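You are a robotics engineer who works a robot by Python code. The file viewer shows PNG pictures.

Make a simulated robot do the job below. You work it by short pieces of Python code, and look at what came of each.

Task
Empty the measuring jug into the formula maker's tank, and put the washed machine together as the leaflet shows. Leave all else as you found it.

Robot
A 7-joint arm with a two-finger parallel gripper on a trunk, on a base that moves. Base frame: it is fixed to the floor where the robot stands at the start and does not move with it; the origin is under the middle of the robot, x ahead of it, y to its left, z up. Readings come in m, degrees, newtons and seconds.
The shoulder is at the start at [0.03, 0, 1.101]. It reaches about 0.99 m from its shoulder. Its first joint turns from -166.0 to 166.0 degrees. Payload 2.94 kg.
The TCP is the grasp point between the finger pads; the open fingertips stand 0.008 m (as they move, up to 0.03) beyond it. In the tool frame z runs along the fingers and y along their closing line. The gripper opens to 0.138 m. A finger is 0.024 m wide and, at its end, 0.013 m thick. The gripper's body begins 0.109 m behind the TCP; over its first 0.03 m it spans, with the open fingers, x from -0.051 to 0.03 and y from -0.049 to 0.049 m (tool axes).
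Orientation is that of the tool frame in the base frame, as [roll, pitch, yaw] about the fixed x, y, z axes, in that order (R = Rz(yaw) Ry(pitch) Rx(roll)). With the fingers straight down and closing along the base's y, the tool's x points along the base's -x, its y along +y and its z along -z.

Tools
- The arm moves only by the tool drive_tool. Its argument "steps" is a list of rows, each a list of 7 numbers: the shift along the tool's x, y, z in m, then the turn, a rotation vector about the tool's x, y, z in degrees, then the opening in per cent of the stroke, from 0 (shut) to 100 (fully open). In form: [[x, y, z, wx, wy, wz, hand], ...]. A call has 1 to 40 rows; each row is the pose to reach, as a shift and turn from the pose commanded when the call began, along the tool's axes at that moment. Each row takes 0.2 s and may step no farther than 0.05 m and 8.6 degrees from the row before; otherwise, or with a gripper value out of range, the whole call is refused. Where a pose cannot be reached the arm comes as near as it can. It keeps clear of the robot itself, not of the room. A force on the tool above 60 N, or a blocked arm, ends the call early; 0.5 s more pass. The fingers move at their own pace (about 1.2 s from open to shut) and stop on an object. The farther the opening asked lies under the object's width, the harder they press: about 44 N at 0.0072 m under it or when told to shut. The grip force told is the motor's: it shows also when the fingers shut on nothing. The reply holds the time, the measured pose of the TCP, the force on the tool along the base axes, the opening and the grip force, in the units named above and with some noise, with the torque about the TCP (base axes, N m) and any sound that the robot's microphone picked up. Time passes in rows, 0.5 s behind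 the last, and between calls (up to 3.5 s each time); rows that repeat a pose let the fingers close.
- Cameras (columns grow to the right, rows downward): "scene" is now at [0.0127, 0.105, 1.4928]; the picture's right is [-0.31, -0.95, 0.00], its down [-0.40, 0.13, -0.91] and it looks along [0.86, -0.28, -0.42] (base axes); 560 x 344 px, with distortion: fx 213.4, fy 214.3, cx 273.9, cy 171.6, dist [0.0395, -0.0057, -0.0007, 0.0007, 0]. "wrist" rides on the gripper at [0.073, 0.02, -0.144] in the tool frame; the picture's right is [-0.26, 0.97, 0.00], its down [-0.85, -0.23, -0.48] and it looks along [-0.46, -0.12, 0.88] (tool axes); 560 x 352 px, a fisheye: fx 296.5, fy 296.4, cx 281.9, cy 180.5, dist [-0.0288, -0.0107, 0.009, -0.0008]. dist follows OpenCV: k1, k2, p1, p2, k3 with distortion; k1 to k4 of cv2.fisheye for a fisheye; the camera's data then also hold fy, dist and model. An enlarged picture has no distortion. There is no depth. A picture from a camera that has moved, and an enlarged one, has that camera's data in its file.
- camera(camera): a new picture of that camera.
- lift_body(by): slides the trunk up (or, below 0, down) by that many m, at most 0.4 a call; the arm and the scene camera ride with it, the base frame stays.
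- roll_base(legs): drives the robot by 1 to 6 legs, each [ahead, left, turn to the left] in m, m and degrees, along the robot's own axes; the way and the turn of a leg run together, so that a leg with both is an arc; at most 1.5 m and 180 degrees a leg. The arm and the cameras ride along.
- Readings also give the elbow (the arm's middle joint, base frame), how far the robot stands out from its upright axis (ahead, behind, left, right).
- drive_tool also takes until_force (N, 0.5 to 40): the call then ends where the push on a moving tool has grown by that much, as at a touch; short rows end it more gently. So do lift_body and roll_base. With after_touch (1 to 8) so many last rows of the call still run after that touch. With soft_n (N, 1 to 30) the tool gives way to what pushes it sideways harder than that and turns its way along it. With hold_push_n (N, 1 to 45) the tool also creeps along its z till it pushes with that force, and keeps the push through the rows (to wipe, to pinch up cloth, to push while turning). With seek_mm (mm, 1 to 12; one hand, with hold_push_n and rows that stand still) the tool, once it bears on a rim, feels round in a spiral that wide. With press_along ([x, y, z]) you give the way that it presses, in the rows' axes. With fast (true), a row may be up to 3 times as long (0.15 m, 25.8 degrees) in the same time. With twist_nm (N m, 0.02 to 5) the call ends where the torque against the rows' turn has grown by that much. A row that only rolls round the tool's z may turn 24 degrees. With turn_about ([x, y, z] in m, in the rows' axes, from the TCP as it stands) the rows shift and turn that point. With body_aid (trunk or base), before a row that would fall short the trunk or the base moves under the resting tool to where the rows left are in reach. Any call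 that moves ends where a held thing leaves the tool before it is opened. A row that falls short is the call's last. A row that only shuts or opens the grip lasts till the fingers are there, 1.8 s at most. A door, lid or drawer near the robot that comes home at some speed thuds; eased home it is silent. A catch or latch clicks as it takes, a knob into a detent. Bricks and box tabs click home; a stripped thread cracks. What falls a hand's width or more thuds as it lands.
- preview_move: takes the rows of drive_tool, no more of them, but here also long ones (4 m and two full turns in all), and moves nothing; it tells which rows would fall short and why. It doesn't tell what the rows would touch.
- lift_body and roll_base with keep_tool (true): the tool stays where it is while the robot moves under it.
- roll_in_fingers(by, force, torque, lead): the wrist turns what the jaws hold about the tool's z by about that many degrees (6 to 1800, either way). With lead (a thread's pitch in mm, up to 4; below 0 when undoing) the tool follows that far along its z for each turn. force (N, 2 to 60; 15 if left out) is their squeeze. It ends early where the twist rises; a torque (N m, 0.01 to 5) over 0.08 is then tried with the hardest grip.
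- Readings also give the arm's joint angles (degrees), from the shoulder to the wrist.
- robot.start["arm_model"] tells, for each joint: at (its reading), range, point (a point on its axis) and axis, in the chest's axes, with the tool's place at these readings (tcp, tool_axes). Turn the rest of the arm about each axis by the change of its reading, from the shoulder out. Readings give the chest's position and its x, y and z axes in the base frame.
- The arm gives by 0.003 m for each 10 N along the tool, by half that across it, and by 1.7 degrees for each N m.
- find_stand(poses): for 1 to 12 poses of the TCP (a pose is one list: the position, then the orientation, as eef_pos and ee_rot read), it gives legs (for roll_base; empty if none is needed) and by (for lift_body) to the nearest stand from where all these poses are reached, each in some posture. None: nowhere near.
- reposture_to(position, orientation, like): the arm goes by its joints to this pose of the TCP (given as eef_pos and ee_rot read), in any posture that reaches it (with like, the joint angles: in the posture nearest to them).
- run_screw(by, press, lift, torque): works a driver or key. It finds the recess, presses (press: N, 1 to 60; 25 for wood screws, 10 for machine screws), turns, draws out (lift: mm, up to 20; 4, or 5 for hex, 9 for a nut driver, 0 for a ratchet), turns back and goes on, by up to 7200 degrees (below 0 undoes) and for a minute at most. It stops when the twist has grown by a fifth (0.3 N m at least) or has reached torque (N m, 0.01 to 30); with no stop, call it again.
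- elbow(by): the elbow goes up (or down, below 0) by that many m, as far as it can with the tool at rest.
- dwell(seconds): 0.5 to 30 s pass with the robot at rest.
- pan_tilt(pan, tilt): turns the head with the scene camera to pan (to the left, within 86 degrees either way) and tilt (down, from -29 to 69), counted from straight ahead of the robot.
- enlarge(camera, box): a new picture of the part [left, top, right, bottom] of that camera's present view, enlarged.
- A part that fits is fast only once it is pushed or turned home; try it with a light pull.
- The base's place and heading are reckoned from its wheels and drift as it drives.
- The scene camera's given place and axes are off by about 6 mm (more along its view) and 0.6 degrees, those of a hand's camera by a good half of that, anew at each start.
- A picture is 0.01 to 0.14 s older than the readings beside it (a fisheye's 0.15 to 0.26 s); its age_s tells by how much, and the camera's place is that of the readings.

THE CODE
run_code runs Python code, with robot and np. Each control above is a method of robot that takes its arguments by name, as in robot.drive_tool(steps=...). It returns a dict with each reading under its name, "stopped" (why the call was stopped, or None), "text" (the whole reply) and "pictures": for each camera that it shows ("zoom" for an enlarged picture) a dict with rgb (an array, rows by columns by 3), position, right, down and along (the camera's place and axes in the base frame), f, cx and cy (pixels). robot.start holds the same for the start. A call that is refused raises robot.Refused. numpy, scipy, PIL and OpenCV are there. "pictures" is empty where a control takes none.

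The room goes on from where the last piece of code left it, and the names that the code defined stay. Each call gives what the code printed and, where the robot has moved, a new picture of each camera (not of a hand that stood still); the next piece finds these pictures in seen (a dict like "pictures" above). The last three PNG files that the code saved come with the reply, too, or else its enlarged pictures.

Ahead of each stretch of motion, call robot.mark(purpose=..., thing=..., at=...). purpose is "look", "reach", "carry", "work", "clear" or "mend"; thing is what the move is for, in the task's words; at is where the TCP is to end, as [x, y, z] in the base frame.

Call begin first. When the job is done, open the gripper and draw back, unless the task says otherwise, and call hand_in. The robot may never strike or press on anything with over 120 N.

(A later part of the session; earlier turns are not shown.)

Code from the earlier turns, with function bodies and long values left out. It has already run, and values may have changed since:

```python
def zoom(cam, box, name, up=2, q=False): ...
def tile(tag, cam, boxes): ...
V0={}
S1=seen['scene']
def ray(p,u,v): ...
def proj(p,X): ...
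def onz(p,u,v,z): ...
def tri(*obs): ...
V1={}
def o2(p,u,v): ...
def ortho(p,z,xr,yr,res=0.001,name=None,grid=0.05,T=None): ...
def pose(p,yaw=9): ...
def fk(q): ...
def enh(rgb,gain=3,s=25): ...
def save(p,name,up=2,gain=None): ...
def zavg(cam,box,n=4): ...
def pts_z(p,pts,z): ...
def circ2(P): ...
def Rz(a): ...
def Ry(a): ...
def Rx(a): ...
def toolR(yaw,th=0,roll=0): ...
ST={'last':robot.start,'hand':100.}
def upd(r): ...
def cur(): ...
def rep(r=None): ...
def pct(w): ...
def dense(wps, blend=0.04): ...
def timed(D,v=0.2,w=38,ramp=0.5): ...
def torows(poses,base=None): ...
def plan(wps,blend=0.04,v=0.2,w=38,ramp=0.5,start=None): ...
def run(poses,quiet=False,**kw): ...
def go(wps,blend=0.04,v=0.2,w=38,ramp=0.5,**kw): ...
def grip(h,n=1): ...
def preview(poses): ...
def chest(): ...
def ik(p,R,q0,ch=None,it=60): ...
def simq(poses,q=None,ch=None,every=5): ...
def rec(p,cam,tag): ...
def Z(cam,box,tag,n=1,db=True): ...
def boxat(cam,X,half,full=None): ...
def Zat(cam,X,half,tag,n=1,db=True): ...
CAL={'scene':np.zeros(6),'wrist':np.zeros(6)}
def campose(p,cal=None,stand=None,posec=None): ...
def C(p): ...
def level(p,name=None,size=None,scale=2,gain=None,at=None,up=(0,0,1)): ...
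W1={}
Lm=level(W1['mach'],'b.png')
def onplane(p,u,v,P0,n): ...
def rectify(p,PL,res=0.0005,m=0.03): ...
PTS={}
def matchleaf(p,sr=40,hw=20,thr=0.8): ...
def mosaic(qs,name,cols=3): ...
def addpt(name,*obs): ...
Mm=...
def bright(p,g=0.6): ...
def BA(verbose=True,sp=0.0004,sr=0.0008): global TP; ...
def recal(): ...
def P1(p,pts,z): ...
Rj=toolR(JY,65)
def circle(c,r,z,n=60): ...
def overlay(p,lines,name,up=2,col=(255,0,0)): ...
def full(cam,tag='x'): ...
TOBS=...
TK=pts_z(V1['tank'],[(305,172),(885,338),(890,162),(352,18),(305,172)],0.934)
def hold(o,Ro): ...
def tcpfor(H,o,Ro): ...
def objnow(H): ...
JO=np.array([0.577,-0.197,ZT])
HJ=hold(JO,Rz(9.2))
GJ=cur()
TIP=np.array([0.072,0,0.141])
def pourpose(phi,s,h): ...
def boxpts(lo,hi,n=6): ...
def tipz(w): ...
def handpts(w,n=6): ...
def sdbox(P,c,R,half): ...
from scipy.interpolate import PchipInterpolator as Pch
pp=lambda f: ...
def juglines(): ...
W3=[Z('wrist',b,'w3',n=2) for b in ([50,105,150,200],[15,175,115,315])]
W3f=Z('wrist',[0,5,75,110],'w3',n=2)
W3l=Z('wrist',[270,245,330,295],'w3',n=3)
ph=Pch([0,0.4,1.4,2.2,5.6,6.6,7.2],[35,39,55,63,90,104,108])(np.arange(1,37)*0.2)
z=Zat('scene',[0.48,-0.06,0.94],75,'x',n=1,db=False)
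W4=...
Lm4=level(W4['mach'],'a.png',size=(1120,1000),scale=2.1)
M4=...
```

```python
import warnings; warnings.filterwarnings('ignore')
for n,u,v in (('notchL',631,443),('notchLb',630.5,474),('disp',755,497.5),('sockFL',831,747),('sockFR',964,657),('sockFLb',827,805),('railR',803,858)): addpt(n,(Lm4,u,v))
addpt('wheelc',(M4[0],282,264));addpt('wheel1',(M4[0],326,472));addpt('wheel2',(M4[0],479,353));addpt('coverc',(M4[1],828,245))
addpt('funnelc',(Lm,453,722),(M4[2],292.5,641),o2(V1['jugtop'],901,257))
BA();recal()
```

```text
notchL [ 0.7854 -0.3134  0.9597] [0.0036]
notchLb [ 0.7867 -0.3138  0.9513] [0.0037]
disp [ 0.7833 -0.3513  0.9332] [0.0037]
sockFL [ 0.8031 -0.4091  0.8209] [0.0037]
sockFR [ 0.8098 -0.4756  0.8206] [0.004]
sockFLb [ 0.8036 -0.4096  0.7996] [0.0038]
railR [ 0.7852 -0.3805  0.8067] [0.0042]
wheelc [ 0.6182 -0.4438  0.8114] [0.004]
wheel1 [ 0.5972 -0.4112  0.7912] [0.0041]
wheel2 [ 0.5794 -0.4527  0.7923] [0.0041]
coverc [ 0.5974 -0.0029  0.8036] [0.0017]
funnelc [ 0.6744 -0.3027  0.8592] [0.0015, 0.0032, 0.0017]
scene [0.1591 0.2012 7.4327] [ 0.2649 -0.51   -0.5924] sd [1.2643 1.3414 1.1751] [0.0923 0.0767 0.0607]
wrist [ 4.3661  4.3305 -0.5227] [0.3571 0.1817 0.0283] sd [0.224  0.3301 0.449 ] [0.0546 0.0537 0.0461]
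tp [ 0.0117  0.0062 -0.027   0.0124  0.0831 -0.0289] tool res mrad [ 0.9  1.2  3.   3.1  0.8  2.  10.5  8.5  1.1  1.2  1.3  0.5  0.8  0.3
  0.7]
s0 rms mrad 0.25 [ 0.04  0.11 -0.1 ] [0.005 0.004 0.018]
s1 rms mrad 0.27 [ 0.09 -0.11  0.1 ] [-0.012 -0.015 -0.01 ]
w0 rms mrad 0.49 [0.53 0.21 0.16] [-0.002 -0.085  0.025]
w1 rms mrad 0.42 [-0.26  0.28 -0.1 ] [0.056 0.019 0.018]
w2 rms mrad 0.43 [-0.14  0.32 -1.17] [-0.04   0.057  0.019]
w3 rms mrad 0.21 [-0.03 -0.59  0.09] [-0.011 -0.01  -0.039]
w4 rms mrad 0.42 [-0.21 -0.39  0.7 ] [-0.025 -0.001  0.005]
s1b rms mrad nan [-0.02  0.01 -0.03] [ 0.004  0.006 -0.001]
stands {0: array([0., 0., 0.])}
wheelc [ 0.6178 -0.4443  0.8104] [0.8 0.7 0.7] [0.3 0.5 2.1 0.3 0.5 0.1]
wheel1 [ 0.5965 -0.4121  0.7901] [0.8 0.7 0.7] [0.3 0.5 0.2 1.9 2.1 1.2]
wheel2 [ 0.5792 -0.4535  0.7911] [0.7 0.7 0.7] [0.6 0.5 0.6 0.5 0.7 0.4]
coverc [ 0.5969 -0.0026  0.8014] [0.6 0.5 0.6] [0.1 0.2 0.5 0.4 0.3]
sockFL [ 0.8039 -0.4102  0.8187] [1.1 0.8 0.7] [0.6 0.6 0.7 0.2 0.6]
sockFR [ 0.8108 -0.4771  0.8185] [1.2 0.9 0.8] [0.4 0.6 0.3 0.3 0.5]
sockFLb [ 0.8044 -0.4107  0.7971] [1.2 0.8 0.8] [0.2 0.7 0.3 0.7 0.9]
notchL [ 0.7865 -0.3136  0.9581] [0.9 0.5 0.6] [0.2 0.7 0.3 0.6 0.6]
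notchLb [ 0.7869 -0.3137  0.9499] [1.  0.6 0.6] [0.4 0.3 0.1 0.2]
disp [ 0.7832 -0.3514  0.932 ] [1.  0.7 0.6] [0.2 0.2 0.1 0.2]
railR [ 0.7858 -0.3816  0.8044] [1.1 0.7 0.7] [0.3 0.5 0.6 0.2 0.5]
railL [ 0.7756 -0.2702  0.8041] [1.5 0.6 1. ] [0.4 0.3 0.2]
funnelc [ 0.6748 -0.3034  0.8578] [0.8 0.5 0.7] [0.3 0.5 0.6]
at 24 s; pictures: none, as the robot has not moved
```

```python
TOBS=[o for i,o in enumerate(TOBS) if i not in (6,7)]
BA(False);recal();print(CAL)
def orthos(specs,name,cols=2):
    ims=[ortho(C(p),z,xr,yr,res,None,grid,T) for p,z,xr,yr,res,grid,T in specs]
    mosaic([dict(rgb=i,cx=0,cy=0) for i in ims],name,cols)
print('hole',circ2(P1(Lm4,[(428,408),(460,375),(535,361),(600,372),(637,405),(600,440),(530,452),(460,440)],0.950)),circ2(P1(Mm[1],[(996,257),(1020,233),(1067,223),(1115,232),(1138,256),(1115,281),(1067,290),(1020,281)],0.950)))
print('ring outer',circ2(P1(Lm4,[(218,362),(250,304),(350,262),(480,247),(600,261),(700,305),(731,355),(631,443)],0.958)),circ2(P1(Mm[1],[(860,218),(900,167),(970,142),(1040,136),(1120,146),(1185,180),(1207,215),(1115,290)],0.958)))
MO=np.array([0.851,-0.3175,0]);MY=5.5
M=lambda P:np.array(P,float)@Rz(MY).T+MO
Mi=lambda P:(np.array(P,float)-MO)@Rz(MY)
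orthos([(p,0.958,(-0.085,0.085),(-0.085,0.085),0.00025,0.01,M) for p in (V0['machine'],W4['ring'])],'a.png')
orthos([(p,0.8043,(-0.095,0.06),(-0.085,0.085),0.00025,0.01,M) for p in (V1['machine'],W4['mach'])],'b.png')
orthos([(p,0.8186,(-0.07,0.10),(-0.18,-0.07),0.00025,0.01,M) for p in (V1['machine'],W4['mach'],W1['mach'])],'c.png',3)
```

```text
{'scene': array([-0.0006,  0.0004,  0.0071,  0.0049, -0.0085, -0.0107]), 'wrist': array([ 0.0048,  0.0038, -0.001 ,  0.0056,  0.0027,  0.0001])}
hole [ 0.829  -0.3188  0.0252  0.0003] [ 0.829  -0.3193  0.0256  0.0003]
ring outer [ 0.8514 -0.3183  0.0642  0.0004] [ 0.8512 -0.3175  0.0644  0.0011]
at 24 s; pictures: a.png, b.png, c.png
```

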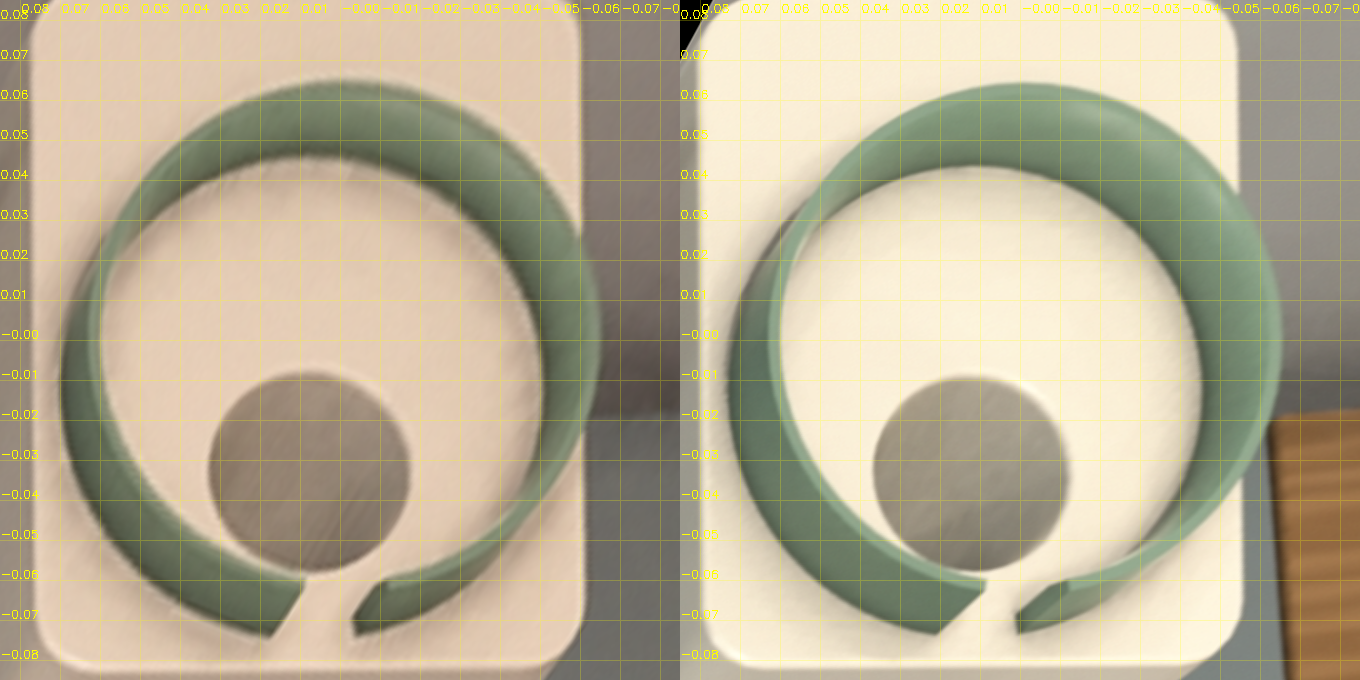

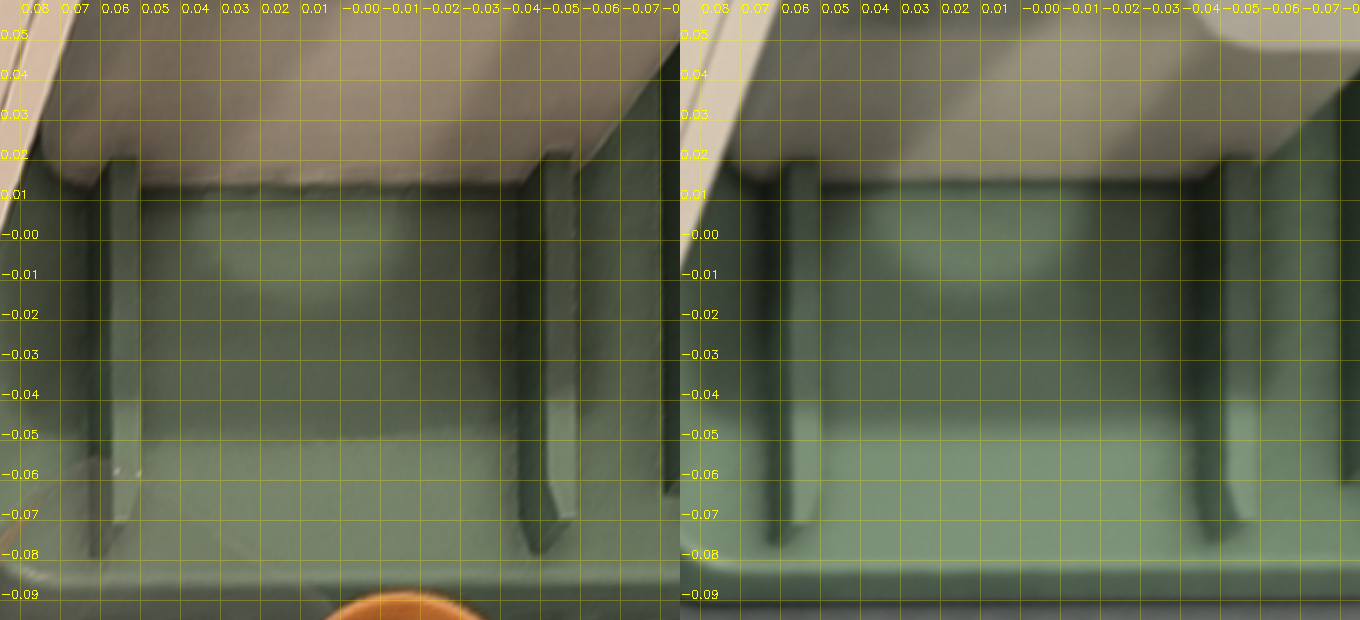

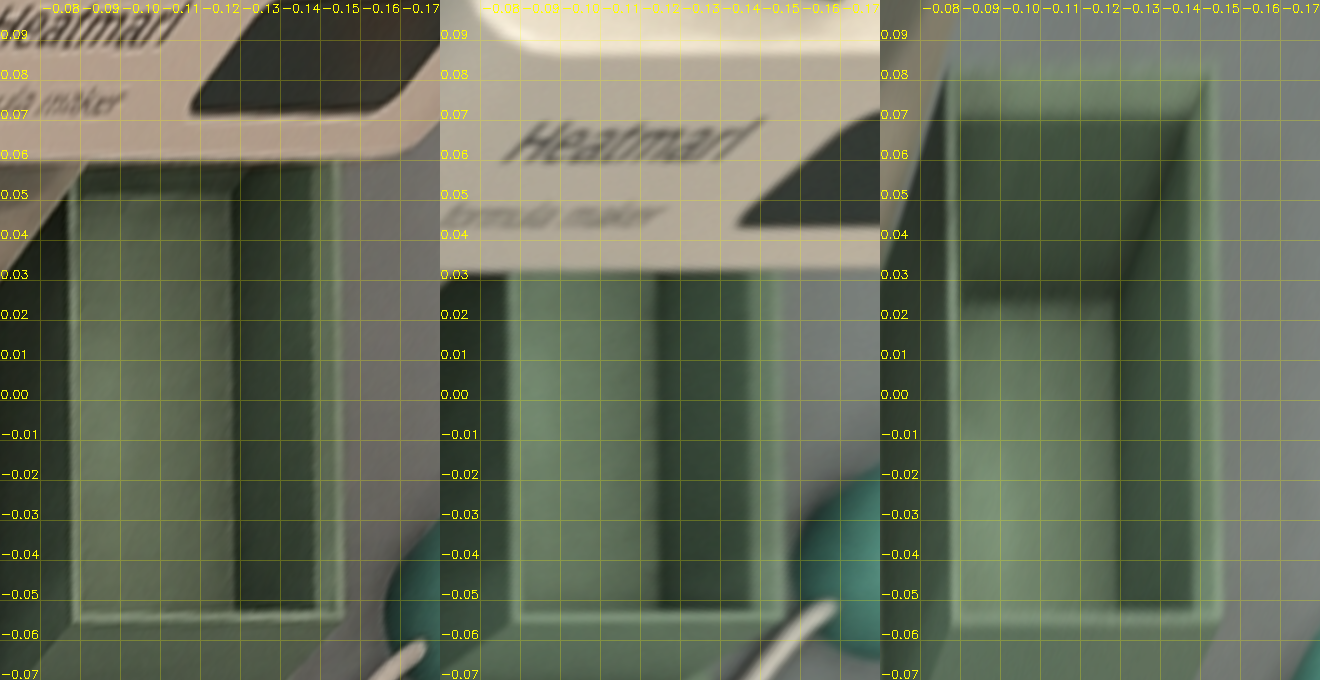

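```python
MO=np.array([0.8512,-0.3182,0]);MY=5.7;ZT=0.783
print('table leg',onz(S1,437,303,0),onz(S1,160,295,0),'edge',onz(S1,47,237,ZT),onz(S1,300,242.5,ZT),onz(S1,558,248,ZT))
robot.mark(purpose='carry', thing='measuring jug', at=GJ[0].round(3).tolist())
r=go([pp(90),pp(66),pp(50),pp(25),tcpfor(HJ,[0.465,-0.2,0.86],Rz(68)@Ry(4)),tcpfor(HJ,JO+[-0.003,-0.002,0.045],Rz(9.2)),tcpfor(HJ,JO+[0,0,0.008],Rz(9.2))],blend=0.035,v=0.15,w=36,ramp=0.6)
f0=r['contact_force']
r=go([tcpfor(HJ,JO+[0,0,-0.004],Rz(9.2))],v=0.012,until_force=3)
```

```text
table leg [ 0.5587 -0.723   0.    ] [0.2876 0.9024 0.    ] edge [0.2329 0.9603 0.783 ] [0.3633 0.1277 0.783 ] [ 0.5071 -0.6742  0.783 ]
clock 29.9 | stopped None | eef_pos [0.5765, -0.1968, 0.8851] | ee_rot [-179.1, 65.0, -169.7] | contact_force [-0.6, 0.1, -2.0] | wrist_torque [-0.01, -0.04, -0.03] | opening 0.1145 | finger_force 44.0 | joint angles [-88.5, -75.6, -116.6, 123.4, -12.8, -18.2, -70.4] | elbow [0.0502, -0.3558, 1.1751] | robot x, y, heading [-0.0022, -0.0023, 0.0] | chest position [0.0005, -0.0015, 1.0997]
    joints allow a turn about the tool's z of [270.0, -160.0]
clock 31.8 | stopped stopped in row 7: the force on the tool changed by as much as was asked; the commanded pose now lies on the row's line, as far along as the tool got | eef_pos [0.5749, -0.1974, 0.879] | ee_rot [179.6, 64.9, -170.9] | contact_force [-0.6, 1.0, 0.4] | wrist_torque [0.03, 0.08, -0.01] | opening 0.1145 | finger_force 44.3 | joint angles [-88.2, -76.5, -116.9, 123.2, -13.3, -17.8, -70.4] | elbow [0.0481, -0.3538, 1.1703] | robot x, y, heading [-0.0022, -0.0023, 0.0] | chest position [0.0003, -0.0015, 1.0996]
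    joints allow a turn about the tool's z of [270.0, -160.0]
    stopped in row 7 the force on the tool changed by as much as was asked; the commanded pose now lies on the row's line, as far along as the tool got
at 32 s; pictures: scene, wrist
```

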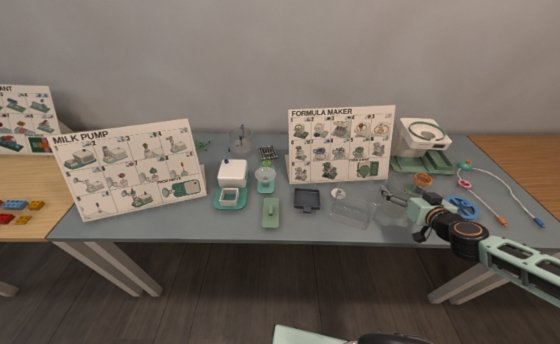

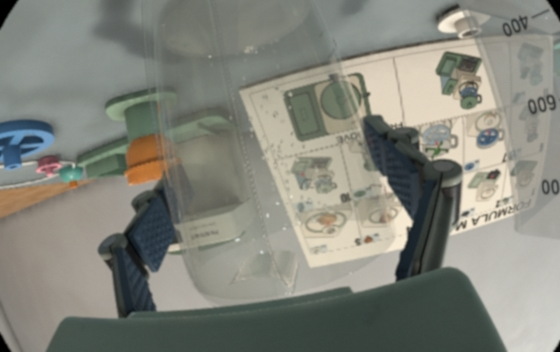

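```python
zt=Zat('scene',[0.545,0.11,0.79],27,'s1c',n=3,db=False)
orthos([(bright(p),0.799,(0.47,0.62),(0.04,0.18),0.0003,0.01,None) for p in (zt,V0['tray'],W1['tray'])],'a.png',3)
Ltr=level(bright(zt),'b.png')
zg=Zat('scene',[0.80,0.32,0.8],20,'s1c',n=3,db=False);Lg=level(bright(zg,0.8),'c.png')
```

```text
at 32 s; pictures: a.png, b.png, c.png
```

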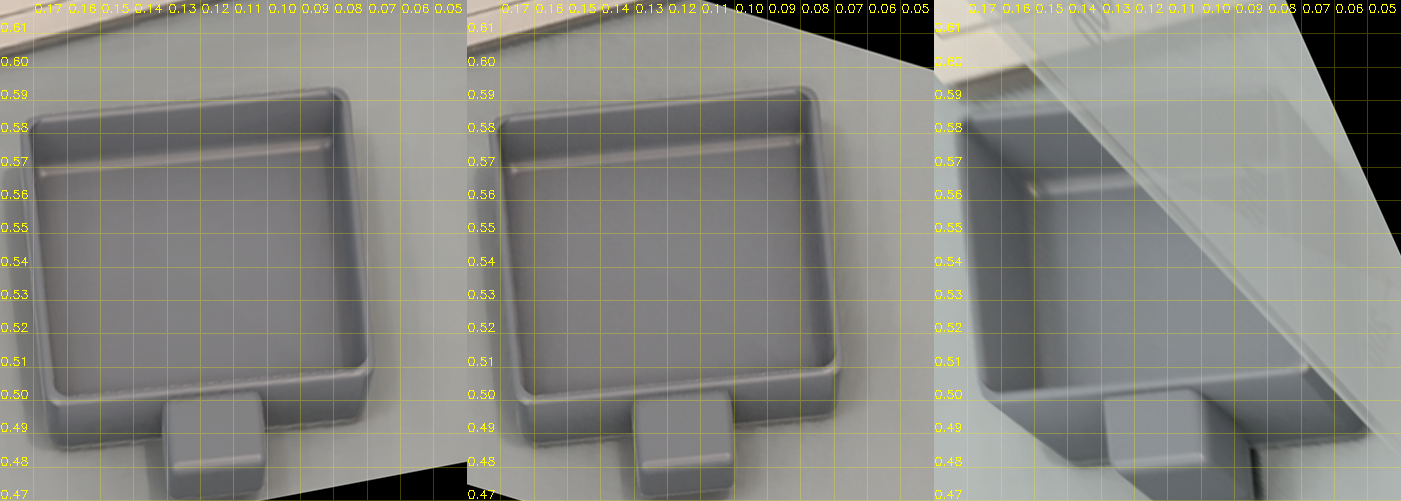

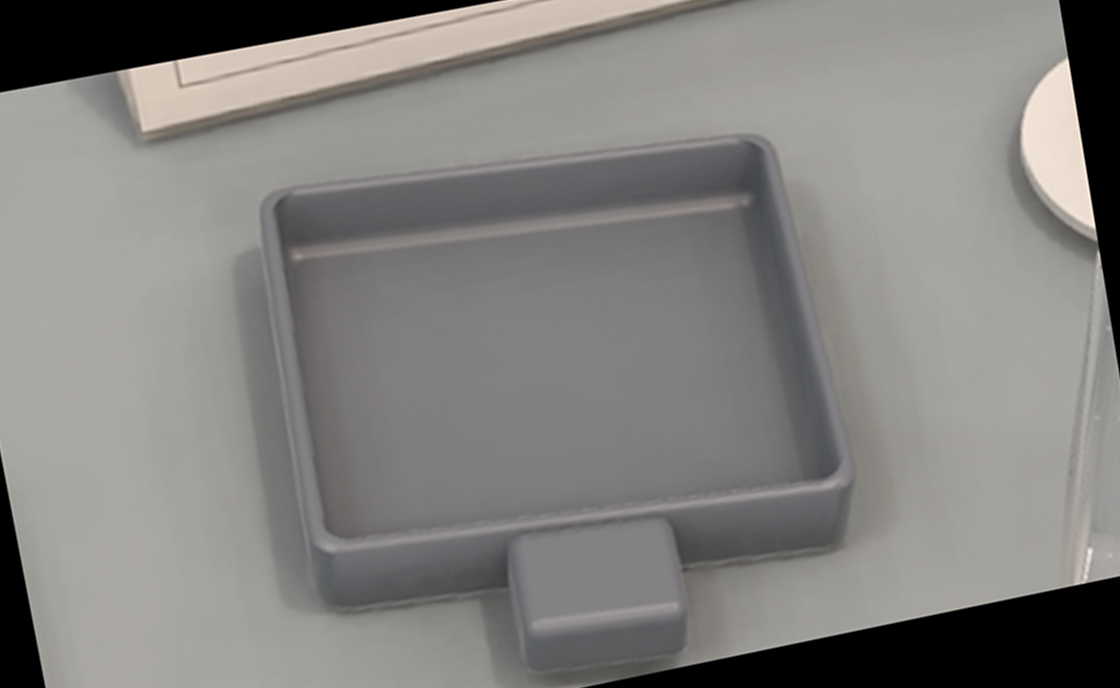

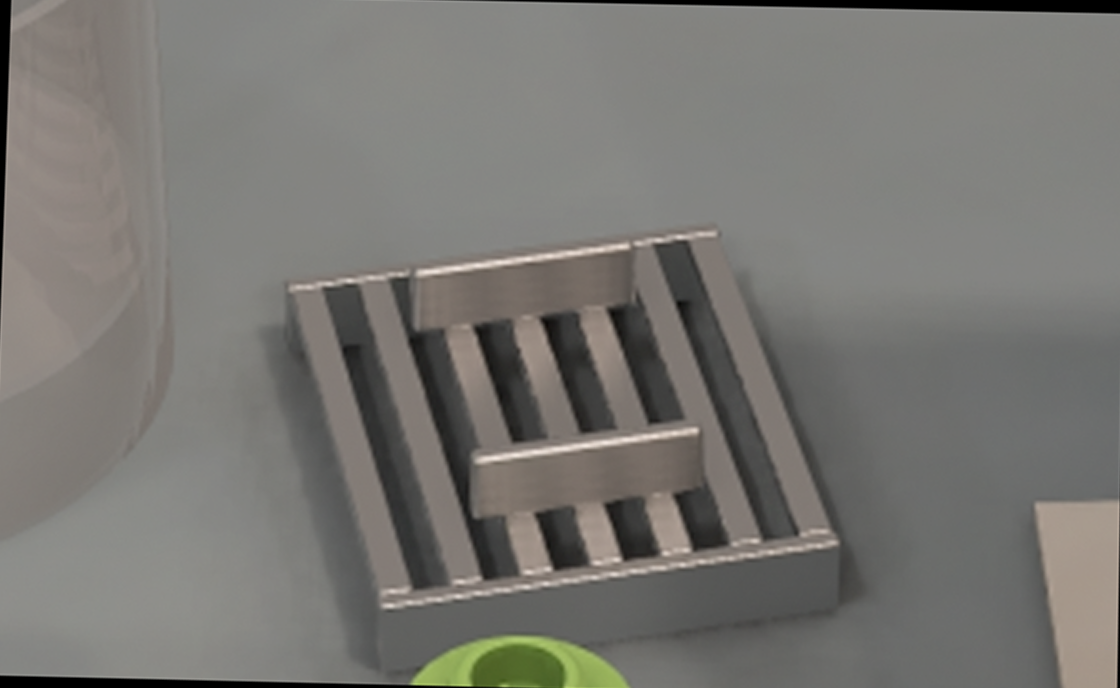

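```python
def tipz(w): return 0.0075+np.sqrt(0.11**2-max(w/2+0.013-0.016,0)**2)-0.088
robot.mark(purpose='clear', thing='measuring jug', at=[0.51,-0.208,0.93])
r=grip(100)
Rt=toolR(5.5,22); Gt=np.array([0.4885,0.116,0.790])-tipz(0.03)*Rt[:,2]
robot.mark(purpose='reach', thing='drip tray', at=Gt.round(3).tolist())
r=go([([0.505,-0.209,0.925],Rj,100),([0.47,-0.17,1.02],toolR(8,48),80),([0.45,0.10,1.02],Rt,pct(0.05)),(Gt-0.05*Rt[:,2],Rt,pct(0.05))],blend=[0.03,0.04,0.03],v=0.2,w=36)
```

```text
clock 32.5 | stopped None | eef_pos [0.5742, -0.198, 0.8786] | ee_rot [179.6, 64.8, -171.6] | contact_force [-0.2, -0.4, -0.6] | wrist_torque [-0.01, -0.02, -0.01] | opening 0.1378 | finger_force 0.1 | joint angles [-88.3, -76.3, -117.0, 123.3, -13.1, -18.4, -70.3] | elbow [0.0494, -0.3558, 1.1685] | robot x, y, heading [-0.0022, -0.0023, 0.0] | chest position [0.0003, -0.0015, 1.0996]
    mean force [-0.02, 0.09, 0.12]
    joints allow a turn about the tool's z of [270.0, -160.0]
clock 36.6 | stopped None | eef_pos [0.456, 0.1131, 0.862] | ee_rot [179.8, 22.3, -174.4] | contact_force [0.0, 0.2, -0.8] | wrist_torque [0.0, -0.03, 0.0] | opening 0.0505 | finger_force 0.1 | joint angles [-28.9, 22.6, -12.6, 134.0, 6.9, 2.0, 5.8] | elbow [0.183, 0.0752, 1.4226] | robot x, y, heading [-0.0022, -0.0023, 0.0] | chest position [0.0003, -0.0016, 1.0999]
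    joints allow a turn about the tool's z of [240.0, -260.0]
at 37 s; pictures: scene, wrist
```

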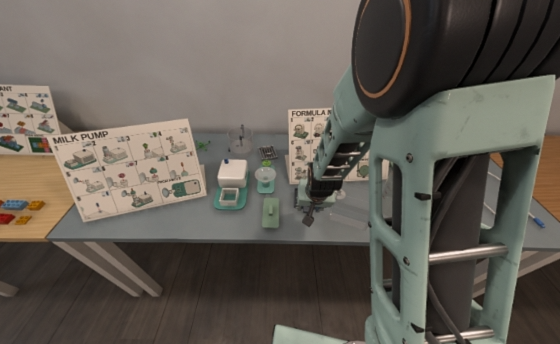

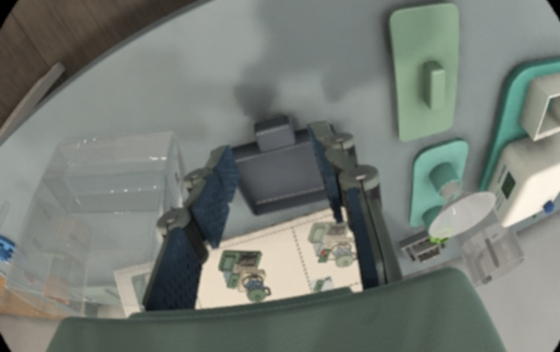

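```python
W5={n:Z('wrist',b,'w5',n=2) for n,b in dict(tray=[222,105,340,222],l1=[200,235,285,310],l2=[295,210,370,295],tlid=[355,0,500,148],grate=[392,220,452,275],hop=[455,218,530,288],rack=[400,130,505,250]).items()}
print(matchleaf(W5['l1']),matchleaf(W5['l2']))
orthos([(bright(W5['tray']),0.801,(0.47,0.60),(0.06,0.185),0.0002,0.01,None),(W5['tlid'],0.793,(0.38,0.54),(0.19,0.30),0.00025,0.01,None)],'a.png',2)
Lg5=level(bright(W5['grate'],0.8),'b.png',size=(1000,600))
Lh5=level(W5['hop'],'c.png',gain=2)
```

```text
4 2
at 37 s; pictures: a.png, b.png, c.png
```

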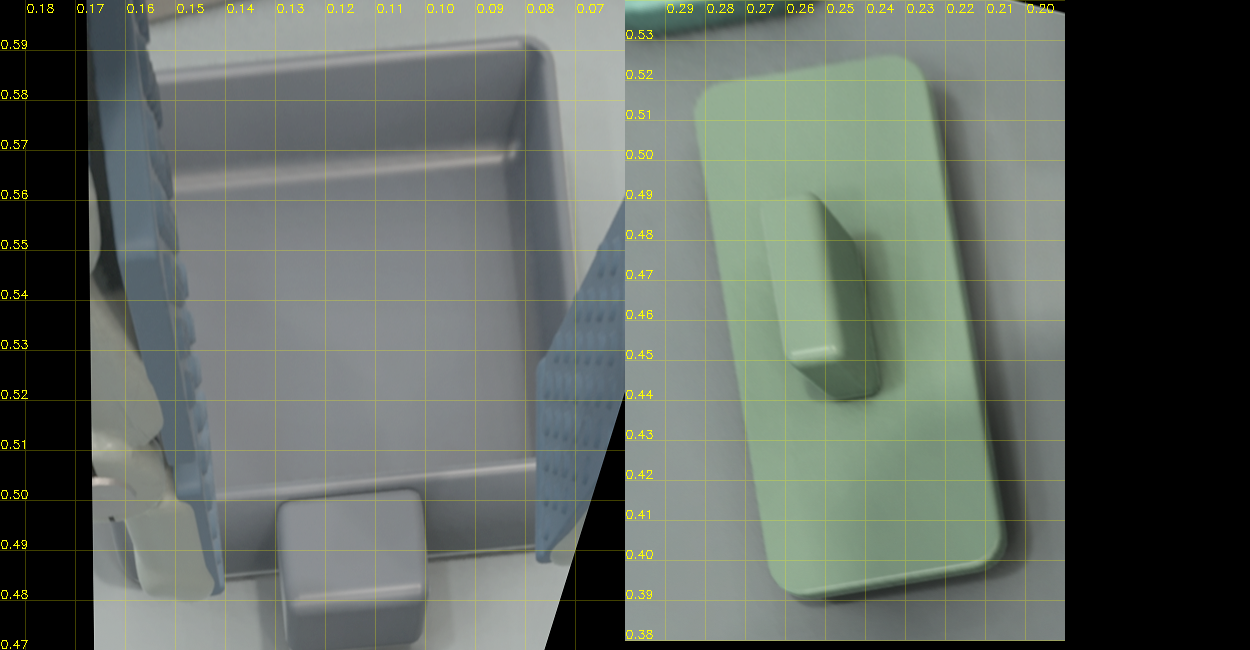

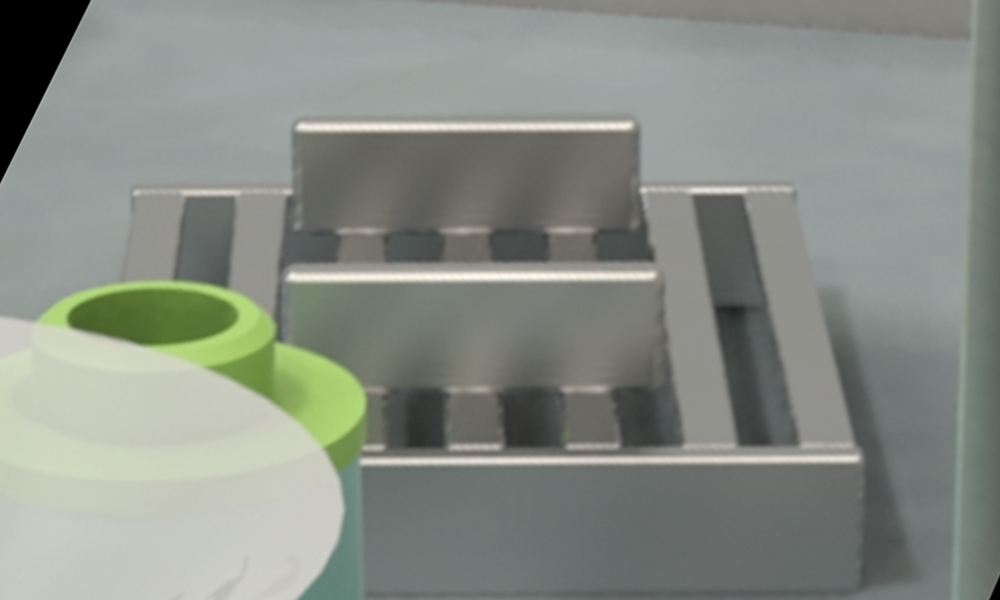

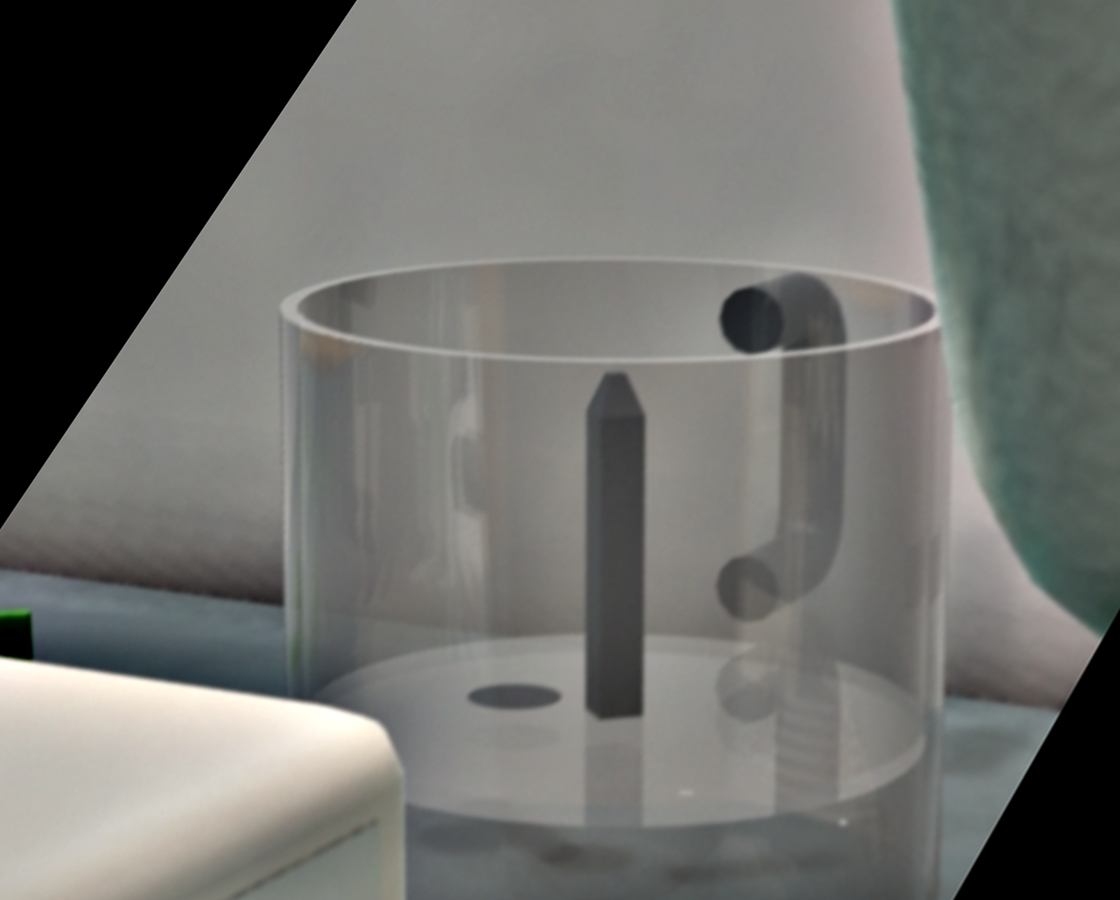

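```python
Gt=np.array([0.4875,0.1148,0.791])-tipz(0.03)*Rt[:,2]
r=go([(Gt,Rt,pct(0.046))],v=0.07)
if np.linalg.norm(r['contact_force'])<3:
    r=grip(pct(0.022))
Lh1=level(V1['hopper'],'a.png',gain=2)
Lh0=level(V0['hopper'],'b.png',gain=2)
```

```text
clock 38.1 | stopped None | eef_pos [0.4795, 0.114, 0.8193] | ee_rot [179.9, 22.1, -174.4] | contact_force [0.3, 0.0, -0.3] | wrist_torque [0.0, 0.02, 0.01] | opening 0.0473 | finger_force 0.2 | joint angles [-23.8, 31.3, -8.0, 129.9, 6.6, -2.6, 5.5] | elbow [0.2296, 0.0847, 1.3898] | robot x, y, heading [-0.0022, -0.0023, 0.0] | chest position [0.0003, -0.0015, 1.0999]
    joints allow a turn about the tool's z of [250.0, -280.0]
clock 39.5 | stopped None | eef_pos [0.4797, 0.1142, 0.8193] | ee_rot [179.9, 22.1, -174.5] | contact_force [-0.5, -1.0, 2.2] | wrist_torque [0.01, -0.09, 0.03] | opening 0.0302 | finger_force 43.0 | joint angles [-23.8, 31.3, -8.0, 129.8, 6.7, -2.6, 5.5] | elbow [0.2311, 0.0796, 1.3909] | robot x, y, heading [-0.0022, -0.0023, 0.0] | chest position [0.0002, -0.0015, 1.1]
    mean force [0.26, -0.05, 0.48]
    joints allow a turn about the tool's z of [250.0, -280.0]
at 40 s; pictures: scene, wrist, a.png, b.png
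```

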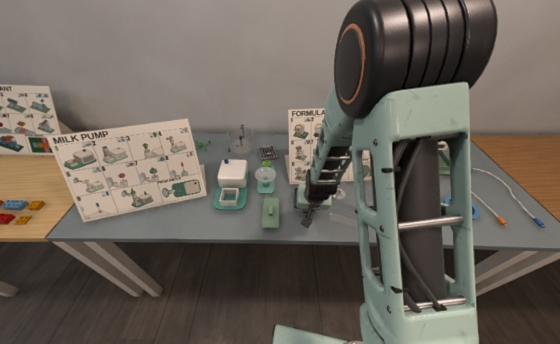

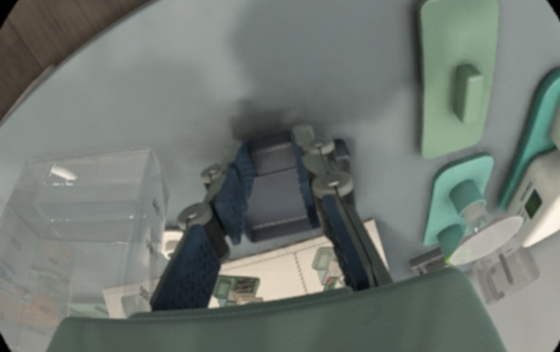

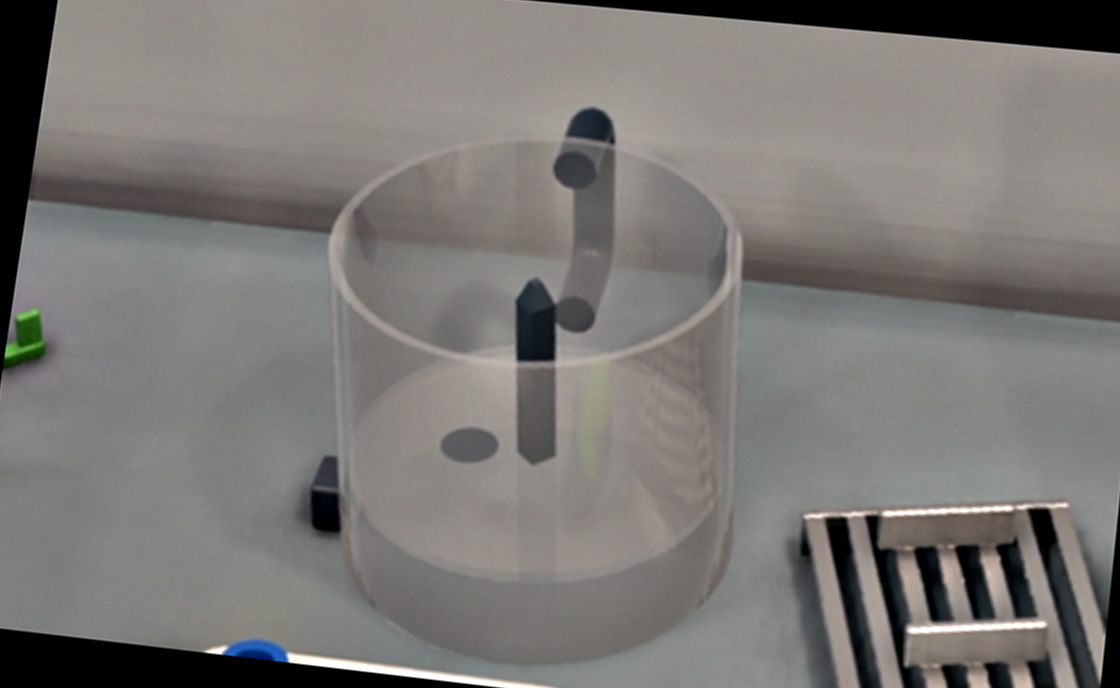

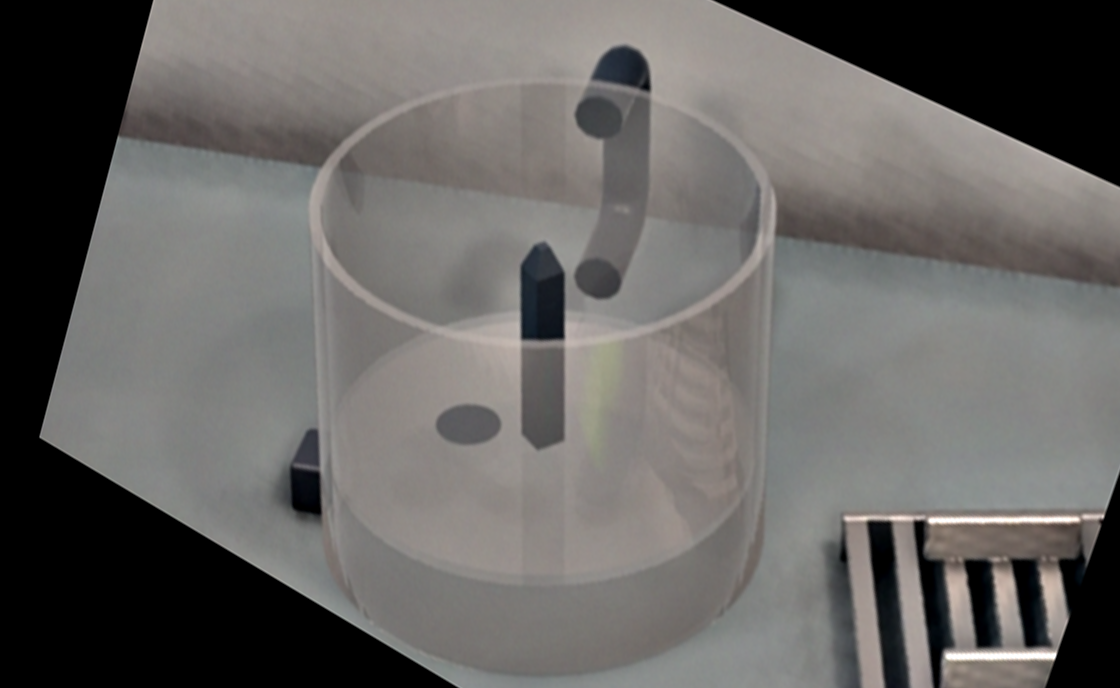

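```python
addpt('grFR',(Lg,839,540),(Lg5,861,457));addpt('grBR',(Lg,718,229),(Lg5,795,185));addpt('grBL',(Lg,288,284),(Lg5,133,186))
addpt('finFR',(Lg,701,427),(Lg5,661,269));addpt('finFL',(Lg,473,456),(Lg5,285,270));addpt('finBR',(Lg,633,242),(Lg5,638,120));addpt('finBL',(Lg,413,269),(Lg5,293,120))
addpt('shaft',(Lh5,616,373),(Lh1,537,280),(Lh0,543,243));addpt('hophole',(Lh5,515,696),(Lh1,469.5,445),(Lh0,468.5,424));addpt('hopH1',(Lh5,751,320),(Lh1,574,170),(Lh0,598,117));addpt('hopH2',(Lh5,747,588),(Lh1,574,315),(Lh0,597,278))
BA(False);recal();print(CAL)
for n in 'grFR grBR grBL finFR finFL finBR finBL shaft hophole hopH1 hopH2 notchL railR railL sockFL'.split(): print(n,PTS[n])
TRO=np.array([0.5455,0.1197,ZT]);HT=hold(TRO,Rz(5.5))
robot.mark(purpose='carry', thing='drip tray', at=tcpfor(HT,M([-0.022,0,0.797]),Rz(MY))[0].round(3).tolist())
r=go([tcpfor(HT,TRO+[-0.005,0,0.20],Rz(5.5)),tcpfor(HT,[0.60,-0.20,0.98],Rz(MY)),tcpfor(HT,M([-0.16,0,0.925]),Rz(MY))],blend=[0.045,0.05],v=0.2)
def legto(x,y,h):
    bx,by,bh=ST['last']['robot x, y, heading'];d=Rz(-bh)[:2,:2]@np.array([x-bx,y-by]);t=np.radians(h-bh)
    if abs(t)>1e-3:
        V=np.array([[np.sin(t),np.cos(t)-1],[1-np.cos(t),np.sin(t)]])/t; d=np.linalg.solve(V,d)
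    return [round(float(d[0]),4),round(float(d[1]),4),round(float(h-bh),2)]
print(legto(0.18,0.12,9.5))
```

```text
grFR [0.7691 0.275  0.795 ] [0.0005, 0.0005]
grBR [0.8477 0.3117 0.7955] [0.0006, 0.0006]
grBL [0.8149 0.3828 0.7959] [0.0005, 0.0005]
finFR [0.7763 0.3002 0.8093] [0.0007, 0.0007]
finFL [0.7606 0.336  0.8091] [0.0006, 0.0006]
finBR [0.8234 0.3221 0.8092] [0.0007, 0.0007]
finBL [0.8073 0.3579 0.8094] [0.0006, 0.0006]
shaft [0.7943 0.4582 0.8733] [0.0003, 0.0003, 0.0004]
hophole [0.7899 0.4776 0.8128] [0.0007, 0.0004, 0.0003]
hopH1 [0.8499 0.4678 0.8743] [0.0007, 0.0004, 0.0004]
hopH2 [0.8495 0.4676 0.8226] [0.0006, 0.0004, 0.0004]
{'scene': array([-0.0004,  0.001 ,  0.0076,  0.0055, -0.0082, -0.0106]), 'wrist': array([ 0.0049,  0.0038, -0.0009,  0.0055,  0.0025,  0.0001])}
grFR [0.7689 0.2748 0.795 ]
grBR [0.8476 0.3114 0.7956]
grBL [0.8144 0.3823 0.7961]
finFR [0.7761 0.2999 0.8094]
finFL [0.7603 0.3355 0.8093]
finBR [0.8233 0.3218 0.8093]
finBL [0.8069 0.3575 0.8095]
shaft [0.7938 0.4578 0.8733]
hophole [0.7895 0.477  0.813 ]
hopH1 [0.8496 0.4673 0.8744]
hopH2 [0.8491 0.4671 0.8227]
notchL [ 0.7861 -0.3136  0.9584]
railR [ 0.7856 -0.3816  0.8047]
railL [ 0.7754 -0.2703  0.8044]
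sockFL [ 0.8038 -0.4103  0.819 ]
clock 44.0 | stopped None | eef_pos [0.627, -0.3386, 0.9619] | ee_rot [-180.0, 21.8, -174.4] | contact_force [1.1, 0.5, -0.6] | wrist_torque [-0.03, 0.02, 0.0] | opening 0.0302 | finger_force 43.3 | joint angles [20.6, 46.8, -25.3, 70.8, 41.0, 54.7, -63.0] | elbow [0.2913, -0.1157, 1.3214] | robot x, y, heading [-0.0022, -0.0023, 0.0] | chest position [0.0003, -0.0014, 1.0993]
    joints allow a turn about the tool's z of [240.0, -160.0]
[0.1919, 0.1069, 9.5]
at 44 s; pictures: scene, wrist
```

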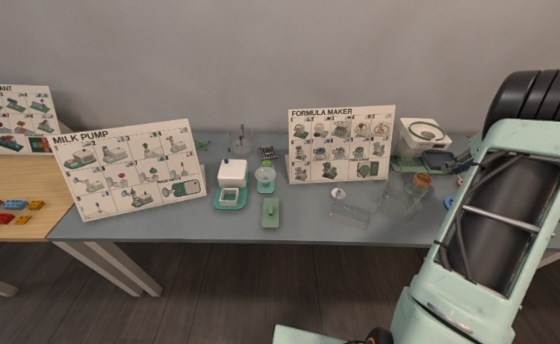

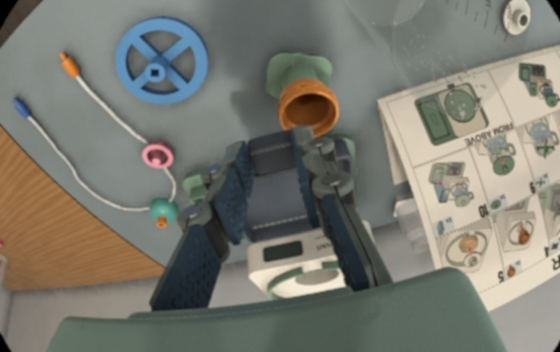

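```python
W6={n:Z('wrist',b,'w6',n=2) for n,b in dict(wheel=[108,8,215,115],funnel=[258,48,350,140],cover=[488,0,545,45],l1=[400,70,500,160],l2=[420,150,545,285],mach=[240,215,345,305],tray=[225,120,335,245]).items()}
print(matchleaf(W6['l1']),matchleaf(W6['l2']))
M6=mosaic([level(W6[n],size=(560,480),scale=s,at=PTS[a],up=(1,0,0.3)) for n,s,a in (('wheel',1.0,'wheelc'),('funnel',1.0,'funnelc'),('cover',1,'coverc'),('mach',1.0,'notchLb'))],'a.png',2)
def rect(c,yaw,hx,hy,z=None):
    P=np.array([[hx,hy,0],[hx,-hy,0],[-hx,-hy,0],[-hx,hy,0],[hx,hy,0]])@Rz(yaw).T+np.array(c,float); return P
o,Ro=objnow(HT)
z=Zat('scene',o,38,'s1d',n=2,db=False);_=overlay(bright(z),[o+rect([0,0,h],0,.043,.048)@Ro.T for h in (0,0.018)],'b.png')
def sdcyl(P,c,r,z0,z1):
    q=np.c_[np.linalg.norm(P[:,:2]-c,axis=1)-r,np.abs(P[:,2]-(z0+z1)/2)-(z1-z0)/2]; return np.linalg.norm(np.maximum(q,0),axis=1)+np.minimum(q.max(1),0)
print('hop rim',[circ2(P1(Lh1,[(329,247),(360,192),(440,150),(537,138),(640,151),(715,195),(743,250),(700,322),(537,367),(375,322)],z)) for z in (0.88,0.885)])
GC=(PTS['grFR']+PTS['grBL'])/2;print(GC)
for th in (30,35,38,42):
    Rg=toolR(25-90,th);tip=GC+[0,0,0.002+0.012*np.sin(np.radians(th))]-0.008*Rz(-65)[:,0];Gg=tip-tipz(0.054)*Rg[:,2]
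    Hn=Gg+handpts(0.07,8)@Rg.T;d=sdcyl(Hn,PTS['shaft'][:2],0.059,ZT,0.884)
    Rp=toolR(0,th);tp=np.array([-0.022-0.008,0,0.8125+0.002+0.012*np.sin(np.radians(th))])-tipz(0.054)*Rp[:,2];Hp=tp+handpts(0.07,8)@Rp.T
    print(th,'hopper %.3f'%d.min(),handpts(0.07,8)[d.argmin()],'head %.3f'%sdbox(Hp,[0.015,0,0.9335],np.eye(3),[0.085,0.068,0.0175]).min(),'funnel %.3f'%sdcyl(Hp,Mi(PTS['funnelc'])[:2],0.029,ZT,0.858).min())
```

```text
4 14
hop rim [array([0.8003, 0.4601, 0.058 , 0.0004]), array([0.7935, 0.4574, 0.0575, 0.0004])]
[0.7916 0.3286 0.7956]
30 hopper -0.006 [ 0.014   0.0573 -0.0603] head 0.003 funnel 0.052
35 hopper -0.012 [ 0.014   0.0573 -0.0603] head 0.013 funnel 0.038
38 hopper -0.015 [ 0.014   0.0573 -0.0603] head 0.017 funnel 0.030
42 hopper -0.019 [ 0.014   0.0573 -0.0603] head 0.021 funnel 0.021
at 44 s; pictures: a.png, b.png
```

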